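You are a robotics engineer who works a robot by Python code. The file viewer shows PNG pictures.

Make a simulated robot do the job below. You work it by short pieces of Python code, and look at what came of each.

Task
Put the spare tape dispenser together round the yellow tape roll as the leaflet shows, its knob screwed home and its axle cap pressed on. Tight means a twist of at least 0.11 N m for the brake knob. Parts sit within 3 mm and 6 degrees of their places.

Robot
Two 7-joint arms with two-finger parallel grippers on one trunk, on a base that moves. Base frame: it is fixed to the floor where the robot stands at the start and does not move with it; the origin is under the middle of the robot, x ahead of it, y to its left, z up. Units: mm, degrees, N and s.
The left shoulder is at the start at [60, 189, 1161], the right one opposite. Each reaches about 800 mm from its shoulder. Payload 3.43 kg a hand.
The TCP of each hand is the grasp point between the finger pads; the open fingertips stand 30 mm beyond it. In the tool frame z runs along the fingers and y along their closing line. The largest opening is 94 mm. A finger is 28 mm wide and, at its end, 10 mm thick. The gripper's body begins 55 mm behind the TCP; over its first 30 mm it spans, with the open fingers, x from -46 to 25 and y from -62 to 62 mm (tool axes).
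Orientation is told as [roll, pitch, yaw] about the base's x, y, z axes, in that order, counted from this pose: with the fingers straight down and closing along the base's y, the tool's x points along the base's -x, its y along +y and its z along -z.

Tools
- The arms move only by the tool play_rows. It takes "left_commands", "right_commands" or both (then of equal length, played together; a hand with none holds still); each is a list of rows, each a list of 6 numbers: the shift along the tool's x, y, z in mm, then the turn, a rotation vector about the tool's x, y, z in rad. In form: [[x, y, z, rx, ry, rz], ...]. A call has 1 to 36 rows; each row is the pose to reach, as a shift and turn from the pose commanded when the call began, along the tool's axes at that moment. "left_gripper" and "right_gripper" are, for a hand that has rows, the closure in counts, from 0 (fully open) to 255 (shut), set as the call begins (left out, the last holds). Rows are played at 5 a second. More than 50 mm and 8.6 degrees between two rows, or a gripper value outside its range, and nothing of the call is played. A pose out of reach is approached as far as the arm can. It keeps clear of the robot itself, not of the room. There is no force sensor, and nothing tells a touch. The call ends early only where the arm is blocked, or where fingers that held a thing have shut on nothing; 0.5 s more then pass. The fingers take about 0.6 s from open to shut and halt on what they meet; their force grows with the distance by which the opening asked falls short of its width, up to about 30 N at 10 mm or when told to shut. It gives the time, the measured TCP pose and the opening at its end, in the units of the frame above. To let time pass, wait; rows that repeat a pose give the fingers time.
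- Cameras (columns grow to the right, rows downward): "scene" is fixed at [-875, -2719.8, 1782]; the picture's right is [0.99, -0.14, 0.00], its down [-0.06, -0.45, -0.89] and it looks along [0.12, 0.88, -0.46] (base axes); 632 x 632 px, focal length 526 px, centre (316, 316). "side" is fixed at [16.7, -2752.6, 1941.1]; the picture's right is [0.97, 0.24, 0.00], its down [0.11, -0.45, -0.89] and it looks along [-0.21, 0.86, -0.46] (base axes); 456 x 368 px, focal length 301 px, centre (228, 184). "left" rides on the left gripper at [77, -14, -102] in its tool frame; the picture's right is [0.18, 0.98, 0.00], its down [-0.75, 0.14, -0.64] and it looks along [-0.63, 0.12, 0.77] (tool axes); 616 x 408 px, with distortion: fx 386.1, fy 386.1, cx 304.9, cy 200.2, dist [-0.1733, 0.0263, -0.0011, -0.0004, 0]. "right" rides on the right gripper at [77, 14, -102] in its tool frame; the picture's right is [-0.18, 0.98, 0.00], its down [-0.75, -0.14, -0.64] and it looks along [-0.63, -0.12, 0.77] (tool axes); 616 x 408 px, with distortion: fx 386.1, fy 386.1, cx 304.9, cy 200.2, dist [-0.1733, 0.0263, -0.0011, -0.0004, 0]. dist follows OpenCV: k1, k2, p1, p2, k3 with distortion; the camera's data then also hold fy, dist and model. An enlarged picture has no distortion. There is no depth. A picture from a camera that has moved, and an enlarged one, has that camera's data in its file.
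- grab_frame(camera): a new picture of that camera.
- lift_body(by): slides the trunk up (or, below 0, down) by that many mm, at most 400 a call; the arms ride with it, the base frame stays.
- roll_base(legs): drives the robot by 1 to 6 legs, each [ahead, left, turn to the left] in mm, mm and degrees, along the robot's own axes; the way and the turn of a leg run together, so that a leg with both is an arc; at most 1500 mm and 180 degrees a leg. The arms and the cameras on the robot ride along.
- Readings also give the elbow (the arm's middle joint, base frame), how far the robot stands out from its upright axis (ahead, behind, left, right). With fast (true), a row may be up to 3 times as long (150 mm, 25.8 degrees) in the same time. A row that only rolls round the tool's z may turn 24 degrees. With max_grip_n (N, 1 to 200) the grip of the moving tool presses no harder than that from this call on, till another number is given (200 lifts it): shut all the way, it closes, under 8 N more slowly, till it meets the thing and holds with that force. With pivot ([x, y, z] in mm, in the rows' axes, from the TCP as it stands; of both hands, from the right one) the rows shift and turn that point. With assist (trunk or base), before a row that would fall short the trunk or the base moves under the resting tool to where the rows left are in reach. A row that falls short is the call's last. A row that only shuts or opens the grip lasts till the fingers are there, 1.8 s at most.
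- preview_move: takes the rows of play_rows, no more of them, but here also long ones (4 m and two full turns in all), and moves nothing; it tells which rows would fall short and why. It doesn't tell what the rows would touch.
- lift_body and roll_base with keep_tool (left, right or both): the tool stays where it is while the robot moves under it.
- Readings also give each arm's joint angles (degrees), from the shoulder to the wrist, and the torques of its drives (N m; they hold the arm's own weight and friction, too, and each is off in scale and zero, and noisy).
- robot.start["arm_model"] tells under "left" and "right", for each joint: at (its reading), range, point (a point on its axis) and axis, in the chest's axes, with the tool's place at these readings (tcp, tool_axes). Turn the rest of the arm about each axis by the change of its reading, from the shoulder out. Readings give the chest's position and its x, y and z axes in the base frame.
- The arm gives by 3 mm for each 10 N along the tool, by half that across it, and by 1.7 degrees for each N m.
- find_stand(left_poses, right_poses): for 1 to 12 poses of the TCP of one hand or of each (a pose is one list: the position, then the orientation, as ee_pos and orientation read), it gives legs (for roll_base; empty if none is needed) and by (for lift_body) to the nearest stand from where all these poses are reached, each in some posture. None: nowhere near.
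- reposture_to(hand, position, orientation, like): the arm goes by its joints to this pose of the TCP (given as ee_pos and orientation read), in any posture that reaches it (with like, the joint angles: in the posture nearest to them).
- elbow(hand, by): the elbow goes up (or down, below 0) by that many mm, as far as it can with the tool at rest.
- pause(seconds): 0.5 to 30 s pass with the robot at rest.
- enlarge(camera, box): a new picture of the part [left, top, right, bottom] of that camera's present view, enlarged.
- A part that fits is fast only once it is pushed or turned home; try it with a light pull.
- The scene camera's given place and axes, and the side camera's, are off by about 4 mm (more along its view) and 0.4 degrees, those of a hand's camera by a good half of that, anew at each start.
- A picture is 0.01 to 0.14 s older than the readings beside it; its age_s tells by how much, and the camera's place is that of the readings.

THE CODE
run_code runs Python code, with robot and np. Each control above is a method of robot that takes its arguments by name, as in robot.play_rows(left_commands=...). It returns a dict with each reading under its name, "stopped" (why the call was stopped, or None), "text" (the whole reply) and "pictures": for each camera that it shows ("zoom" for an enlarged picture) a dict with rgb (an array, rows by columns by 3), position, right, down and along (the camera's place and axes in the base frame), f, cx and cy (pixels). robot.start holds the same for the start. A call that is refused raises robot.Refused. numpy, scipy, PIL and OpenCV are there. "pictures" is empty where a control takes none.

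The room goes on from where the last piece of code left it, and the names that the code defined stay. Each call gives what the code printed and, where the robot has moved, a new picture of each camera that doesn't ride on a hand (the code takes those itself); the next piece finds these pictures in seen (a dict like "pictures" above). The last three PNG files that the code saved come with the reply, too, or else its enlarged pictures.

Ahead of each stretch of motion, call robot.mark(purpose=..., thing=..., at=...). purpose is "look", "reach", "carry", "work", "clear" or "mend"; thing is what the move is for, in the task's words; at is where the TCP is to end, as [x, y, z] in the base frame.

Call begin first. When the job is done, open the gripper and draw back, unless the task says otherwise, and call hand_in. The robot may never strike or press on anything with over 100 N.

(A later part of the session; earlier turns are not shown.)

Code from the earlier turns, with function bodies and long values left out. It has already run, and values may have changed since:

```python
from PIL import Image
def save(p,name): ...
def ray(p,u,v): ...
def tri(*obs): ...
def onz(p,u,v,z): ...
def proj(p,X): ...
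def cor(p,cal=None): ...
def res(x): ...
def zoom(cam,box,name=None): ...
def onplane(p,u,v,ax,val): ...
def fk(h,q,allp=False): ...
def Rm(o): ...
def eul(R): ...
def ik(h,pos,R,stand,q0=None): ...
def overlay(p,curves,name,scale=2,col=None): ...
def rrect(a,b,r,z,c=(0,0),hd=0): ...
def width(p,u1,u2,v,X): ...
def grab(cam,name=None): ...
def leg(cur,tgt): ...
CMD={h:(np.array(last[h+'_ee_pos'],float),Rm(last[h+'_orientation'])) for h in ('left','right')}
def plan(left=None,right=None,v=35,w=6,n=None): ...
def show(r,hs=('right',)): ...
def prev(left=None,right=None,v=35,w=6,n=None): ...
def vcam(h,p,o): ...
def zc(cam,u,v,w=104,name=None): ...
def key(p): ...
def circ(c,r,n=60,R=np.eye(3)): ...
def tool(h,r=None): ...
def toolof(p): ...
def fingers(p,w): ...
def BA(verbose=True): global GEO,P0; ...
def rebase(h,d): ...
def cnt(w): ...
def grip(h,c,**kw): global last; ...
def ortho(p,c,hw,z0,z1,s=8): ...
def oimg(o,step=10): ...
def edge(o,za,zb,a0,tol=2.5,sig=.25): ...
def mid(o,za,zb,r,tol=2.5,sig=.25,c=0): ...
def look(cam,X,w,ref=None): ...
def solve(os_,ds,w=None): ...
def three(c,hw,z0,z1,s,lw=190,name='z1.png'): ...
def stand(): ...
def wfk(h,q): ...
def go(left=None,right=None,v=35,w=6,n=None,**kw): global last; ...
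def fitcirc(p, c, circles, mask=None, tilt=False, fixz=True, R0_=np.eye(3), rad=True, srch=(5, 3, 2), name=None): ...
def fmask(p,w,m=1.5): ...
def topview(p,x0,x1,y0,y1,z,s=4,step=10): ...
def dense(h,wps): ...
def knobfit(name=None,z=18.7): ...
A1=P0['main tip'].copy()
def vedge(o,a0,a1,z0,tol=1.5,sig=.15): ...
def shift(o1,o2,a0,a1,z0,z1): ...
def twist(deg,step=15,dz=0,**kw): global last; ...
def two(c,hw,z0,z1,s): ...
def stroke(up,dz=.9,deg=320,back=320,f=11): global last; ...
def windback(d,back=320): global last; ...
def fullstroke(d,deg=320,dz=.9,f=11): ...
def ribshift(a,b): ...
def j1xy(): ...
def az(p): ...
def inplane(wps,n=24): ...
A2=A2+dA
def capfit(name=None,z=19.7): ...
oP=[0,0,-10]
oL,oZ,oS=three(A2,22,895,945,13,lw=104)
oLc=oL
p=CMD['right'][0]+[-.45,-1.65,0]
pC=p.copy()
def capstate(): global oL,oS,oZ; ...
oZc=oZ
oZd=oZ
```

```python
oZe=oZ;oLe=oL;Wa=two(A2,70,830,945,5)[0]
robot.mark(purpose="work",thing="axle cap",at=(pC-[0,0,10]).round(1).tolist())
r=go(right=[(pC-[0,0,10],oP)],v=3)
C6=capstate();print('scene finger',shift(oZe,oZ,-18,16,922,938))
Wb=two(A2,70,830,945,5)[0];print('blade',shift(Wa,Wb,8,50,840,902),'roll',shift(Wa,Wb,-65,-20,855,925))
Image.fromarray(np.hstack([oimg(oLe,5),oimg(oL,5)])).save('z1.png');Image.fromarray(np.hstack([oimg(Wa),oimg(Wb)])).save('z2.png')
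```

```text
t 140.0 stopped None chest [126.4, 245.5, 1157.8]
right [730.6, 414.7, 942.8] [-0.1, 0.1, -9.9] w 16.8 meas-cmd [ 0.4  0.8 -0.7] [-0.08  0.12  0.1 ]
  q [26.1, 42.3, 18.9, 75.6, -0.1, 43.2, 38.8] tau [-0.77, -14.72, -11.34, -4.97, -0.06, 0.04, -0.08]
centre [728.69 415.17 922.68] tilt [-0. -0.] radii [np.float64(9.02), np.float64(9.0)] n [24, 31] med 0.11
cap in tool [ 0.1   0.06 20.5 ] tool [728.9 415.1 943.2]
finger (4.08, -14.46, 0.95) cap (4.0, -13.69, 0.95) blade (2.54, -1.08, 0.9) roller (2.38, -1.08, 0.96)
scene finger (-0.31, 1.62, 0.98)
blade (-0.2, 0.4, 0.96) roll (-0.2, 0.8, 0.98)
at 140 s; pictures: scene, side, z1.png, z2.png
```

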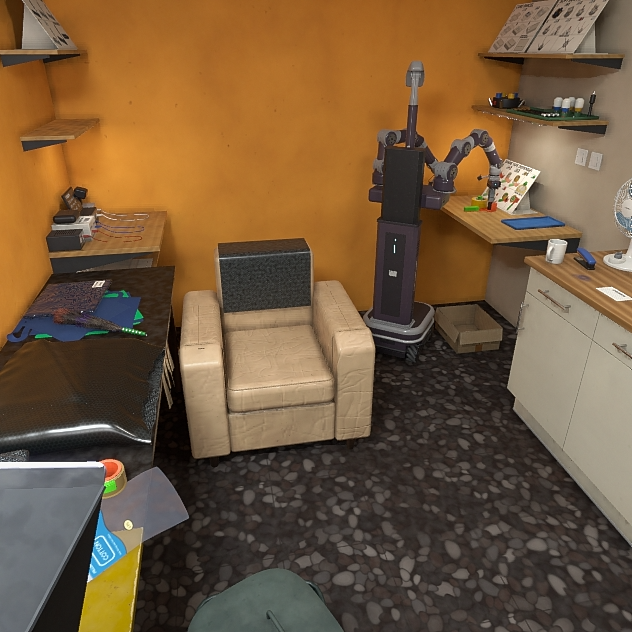

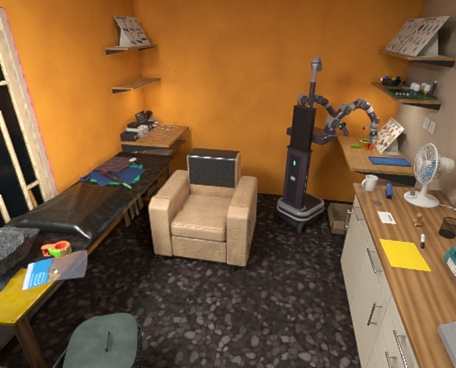

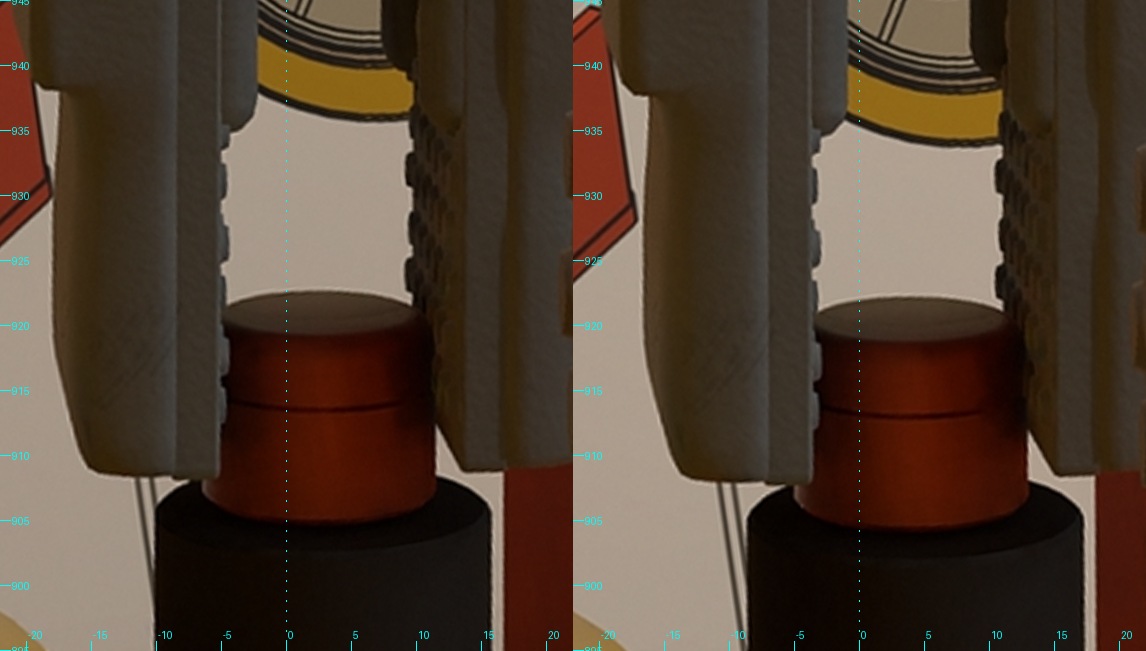

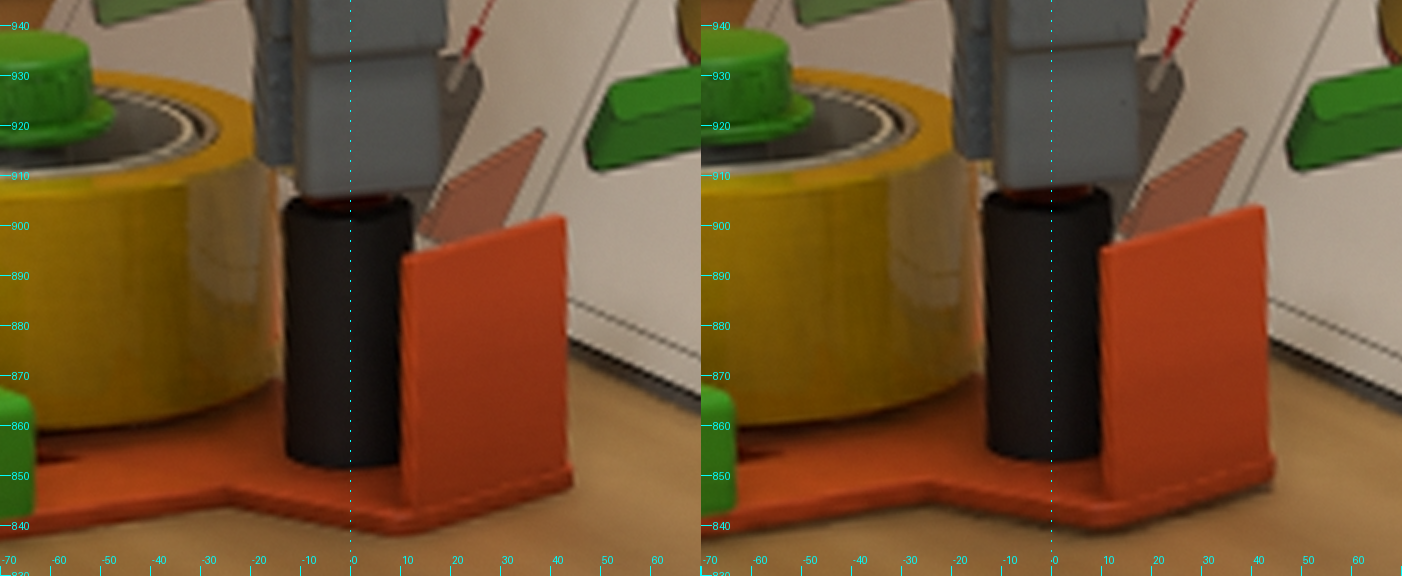

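```python
r=go(right=[(pC-[0,0,14],oP)],v=3)
end=np.array([660,340,1040.])
robot.mark(purpose="clear",thing="axle cap",at=end.tolist())
r=grip('right',cnt(45))
p=CMD['right'][0]
r=go(right=[(p+[0,0,35],oP),(end,[0,-5,0])],v=25)
zf=zc('scene',481,203,46,'z1.png');lf=zc('left',300,90,260)
Image.fromarray(lf['rgb'][::-1,::-1]).resize((1232,822),Image.BICUBIC).save('z2.png')
rf=grab('right');Image.fromarray(rf['rgb'][::-1,::-1]).resize((1232,816),Image.BICUBIC).save('z3.png')
```

```text
t 140.8 stopped None chest [124.5, 245.6, 1158.4]
right [730.3, 413.0, 940.3] [0.0, 0.1, -9.8] w 16.8 meas-cmd [ 0.1 -0.9  0.8] [0.02 0.1  0.2 ]
  q [26.2, 42.6, 18.9, 75.4, 0.1, 43.1, 38.6] tau [-1.31, -12.13, -9.47, -4.06, 0.14, -0.12, -0.11]
t 141.3 stopped None chest [126.6, 245.8, 1159.3]
right [729.8, 413.7, 938.0] [0.0, 0.3, -9.9] w 44.8 meas-cmd [-0.4 -0.2 -1.5] [0.05 0.3  0.1 ]
  q [26.2, 42.7, 18.9, 75.3, 0.2, 43.1, 38.6] tau [-0.79, -14.22, -9.86, -3.84, -0.02, -0.08, -0.1]
t 143.6 stopped None chest [126.1, 245.3, 1159.3]
right [658.4, 339.8, 1040.8] [0.1, -4.9, 0.0] w 44.8 meas-cmd [-1.6 -0.2  0.8] [0.1  0.1  0.01]
  q [29.6, 11.9, 23.5, 102.4, -3.3, 37.7, 28.0] tau [-0.41, -9.06, -8.6, -3.93, 0.06, -0.13, -0.12]
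at 144 s; pictures: scene, side, z1.png, z2.png, z3.png
```

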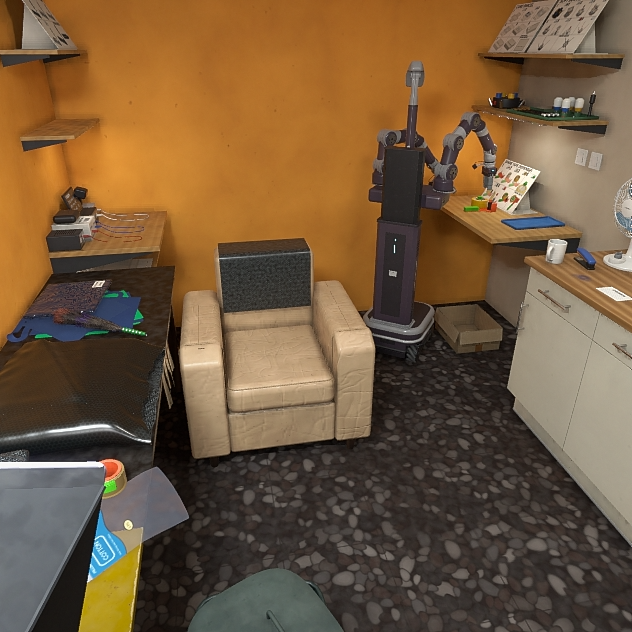

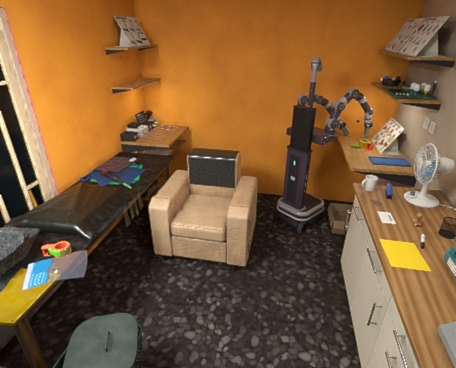

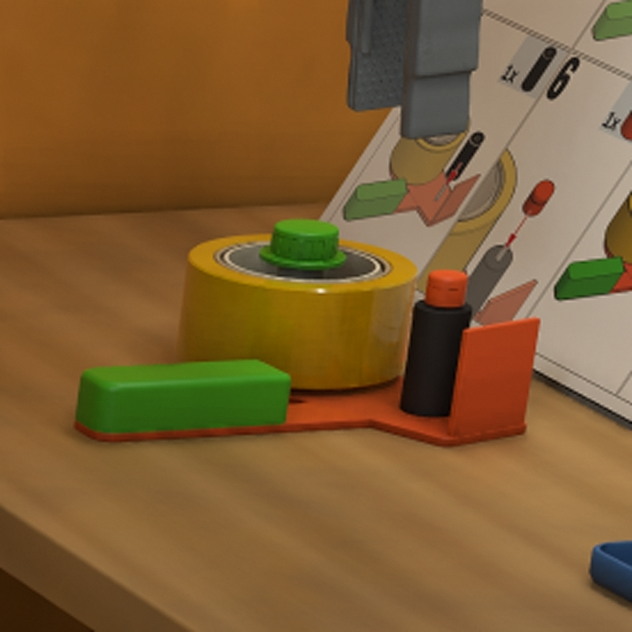

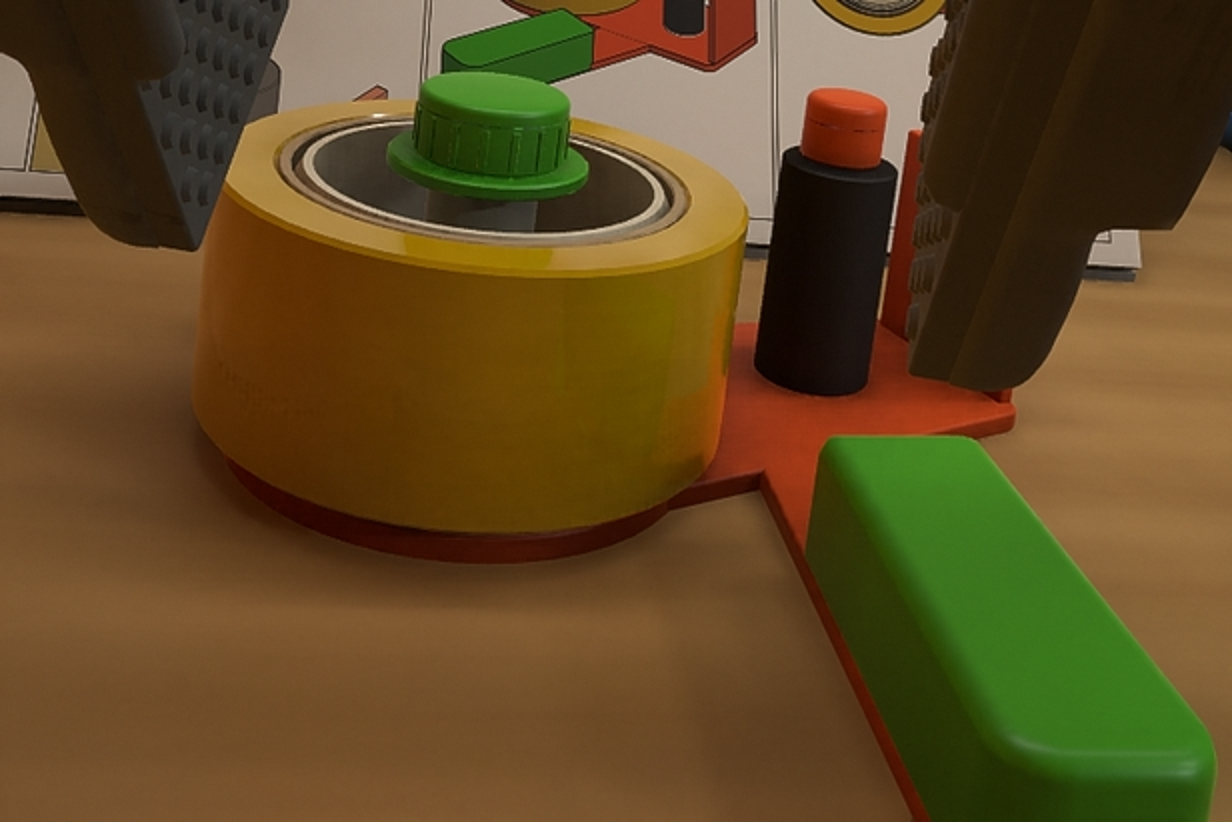

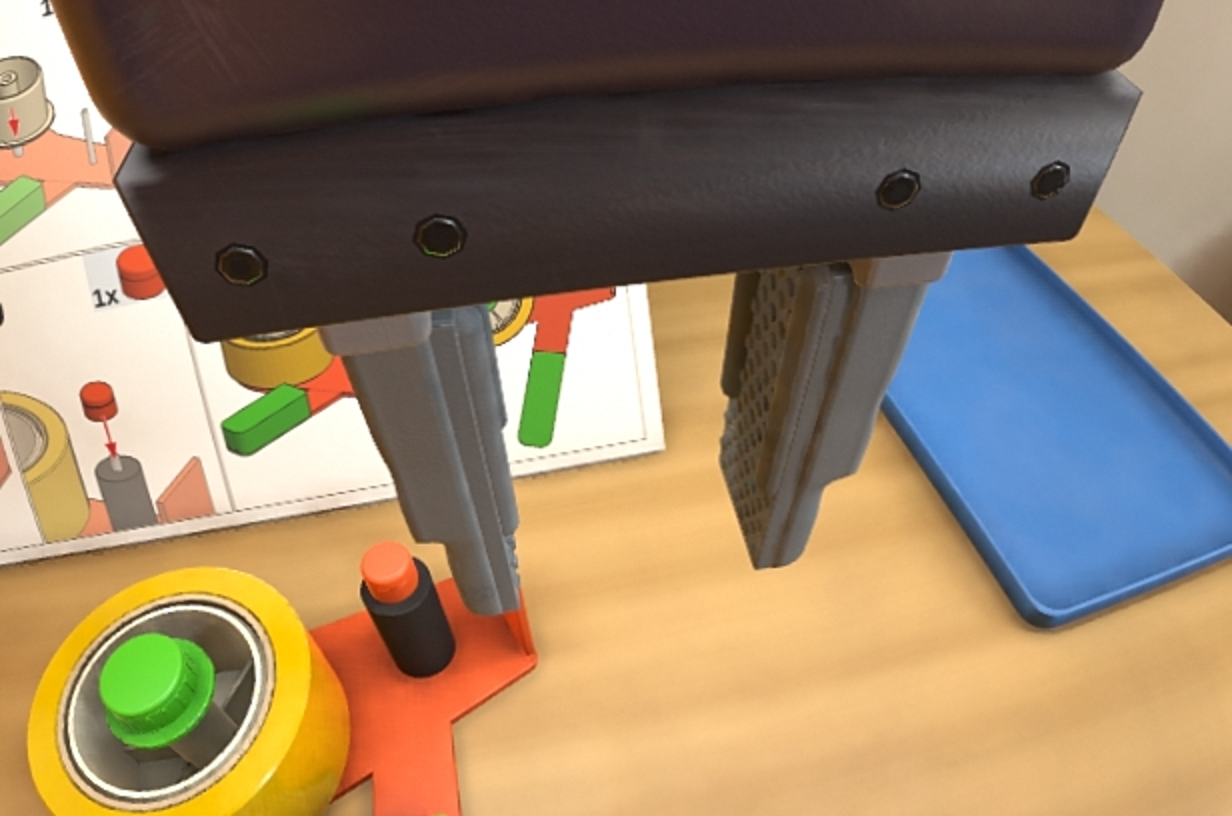

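```python
a=three(A1+[1,-1.5,0],30,895,935,10,lw=104,name='z1.png');b=three(A2,30,890,930,10,lw=104,name='z2.png')
```

```text
at 144 s; pictures: z1.png, z2.png
```

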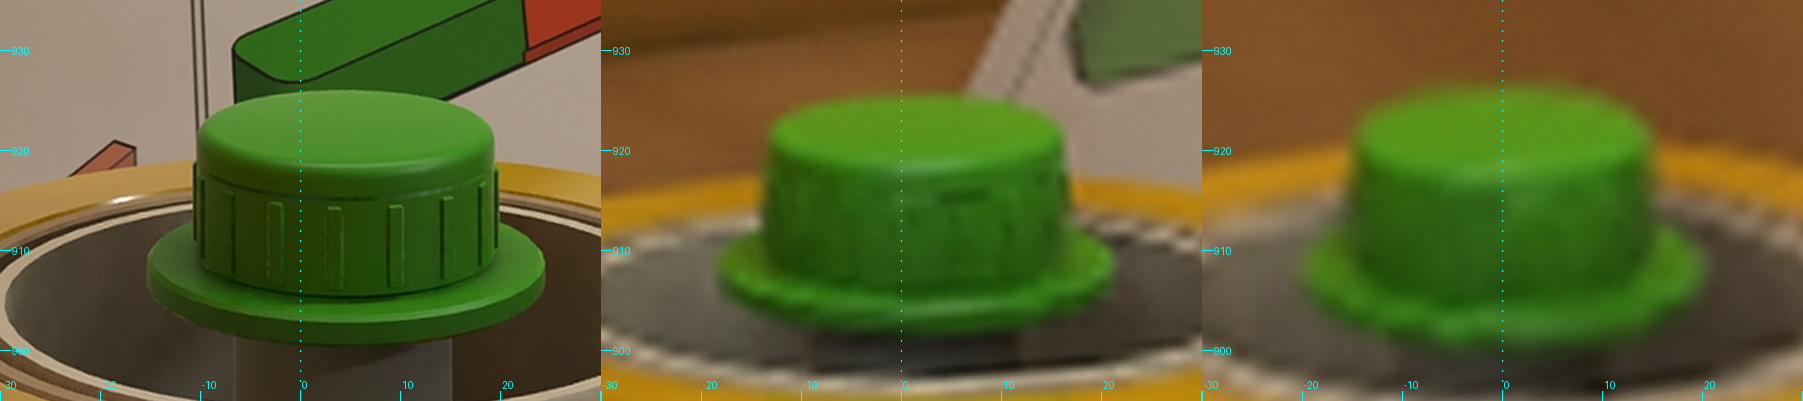

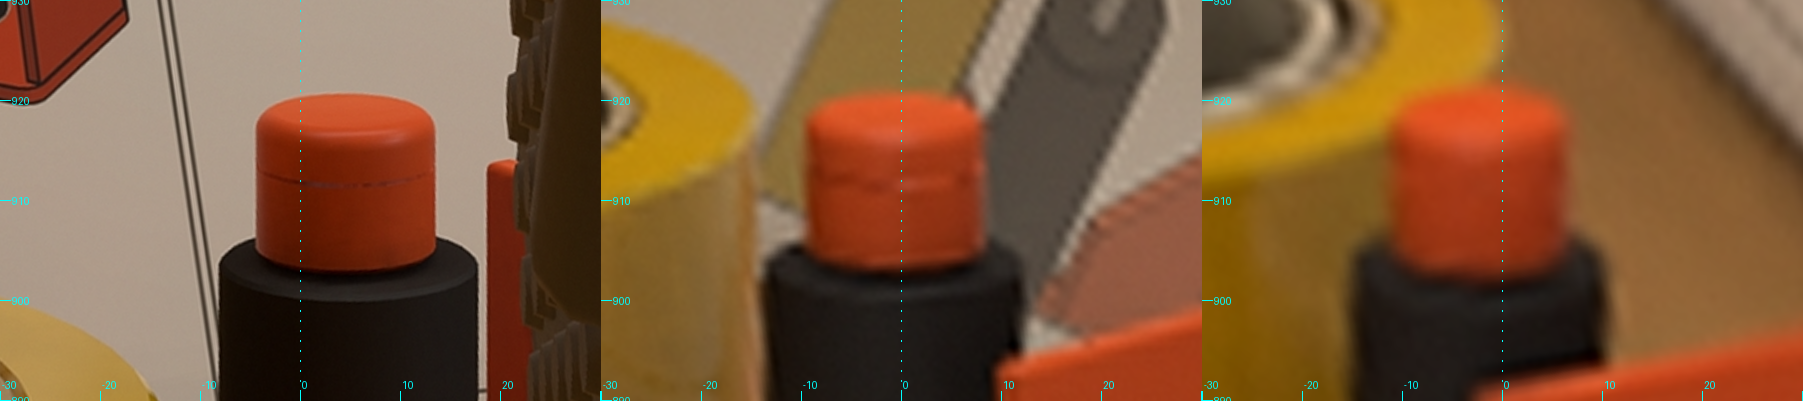

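Request:
hand_in()

```text
Handed in.
```

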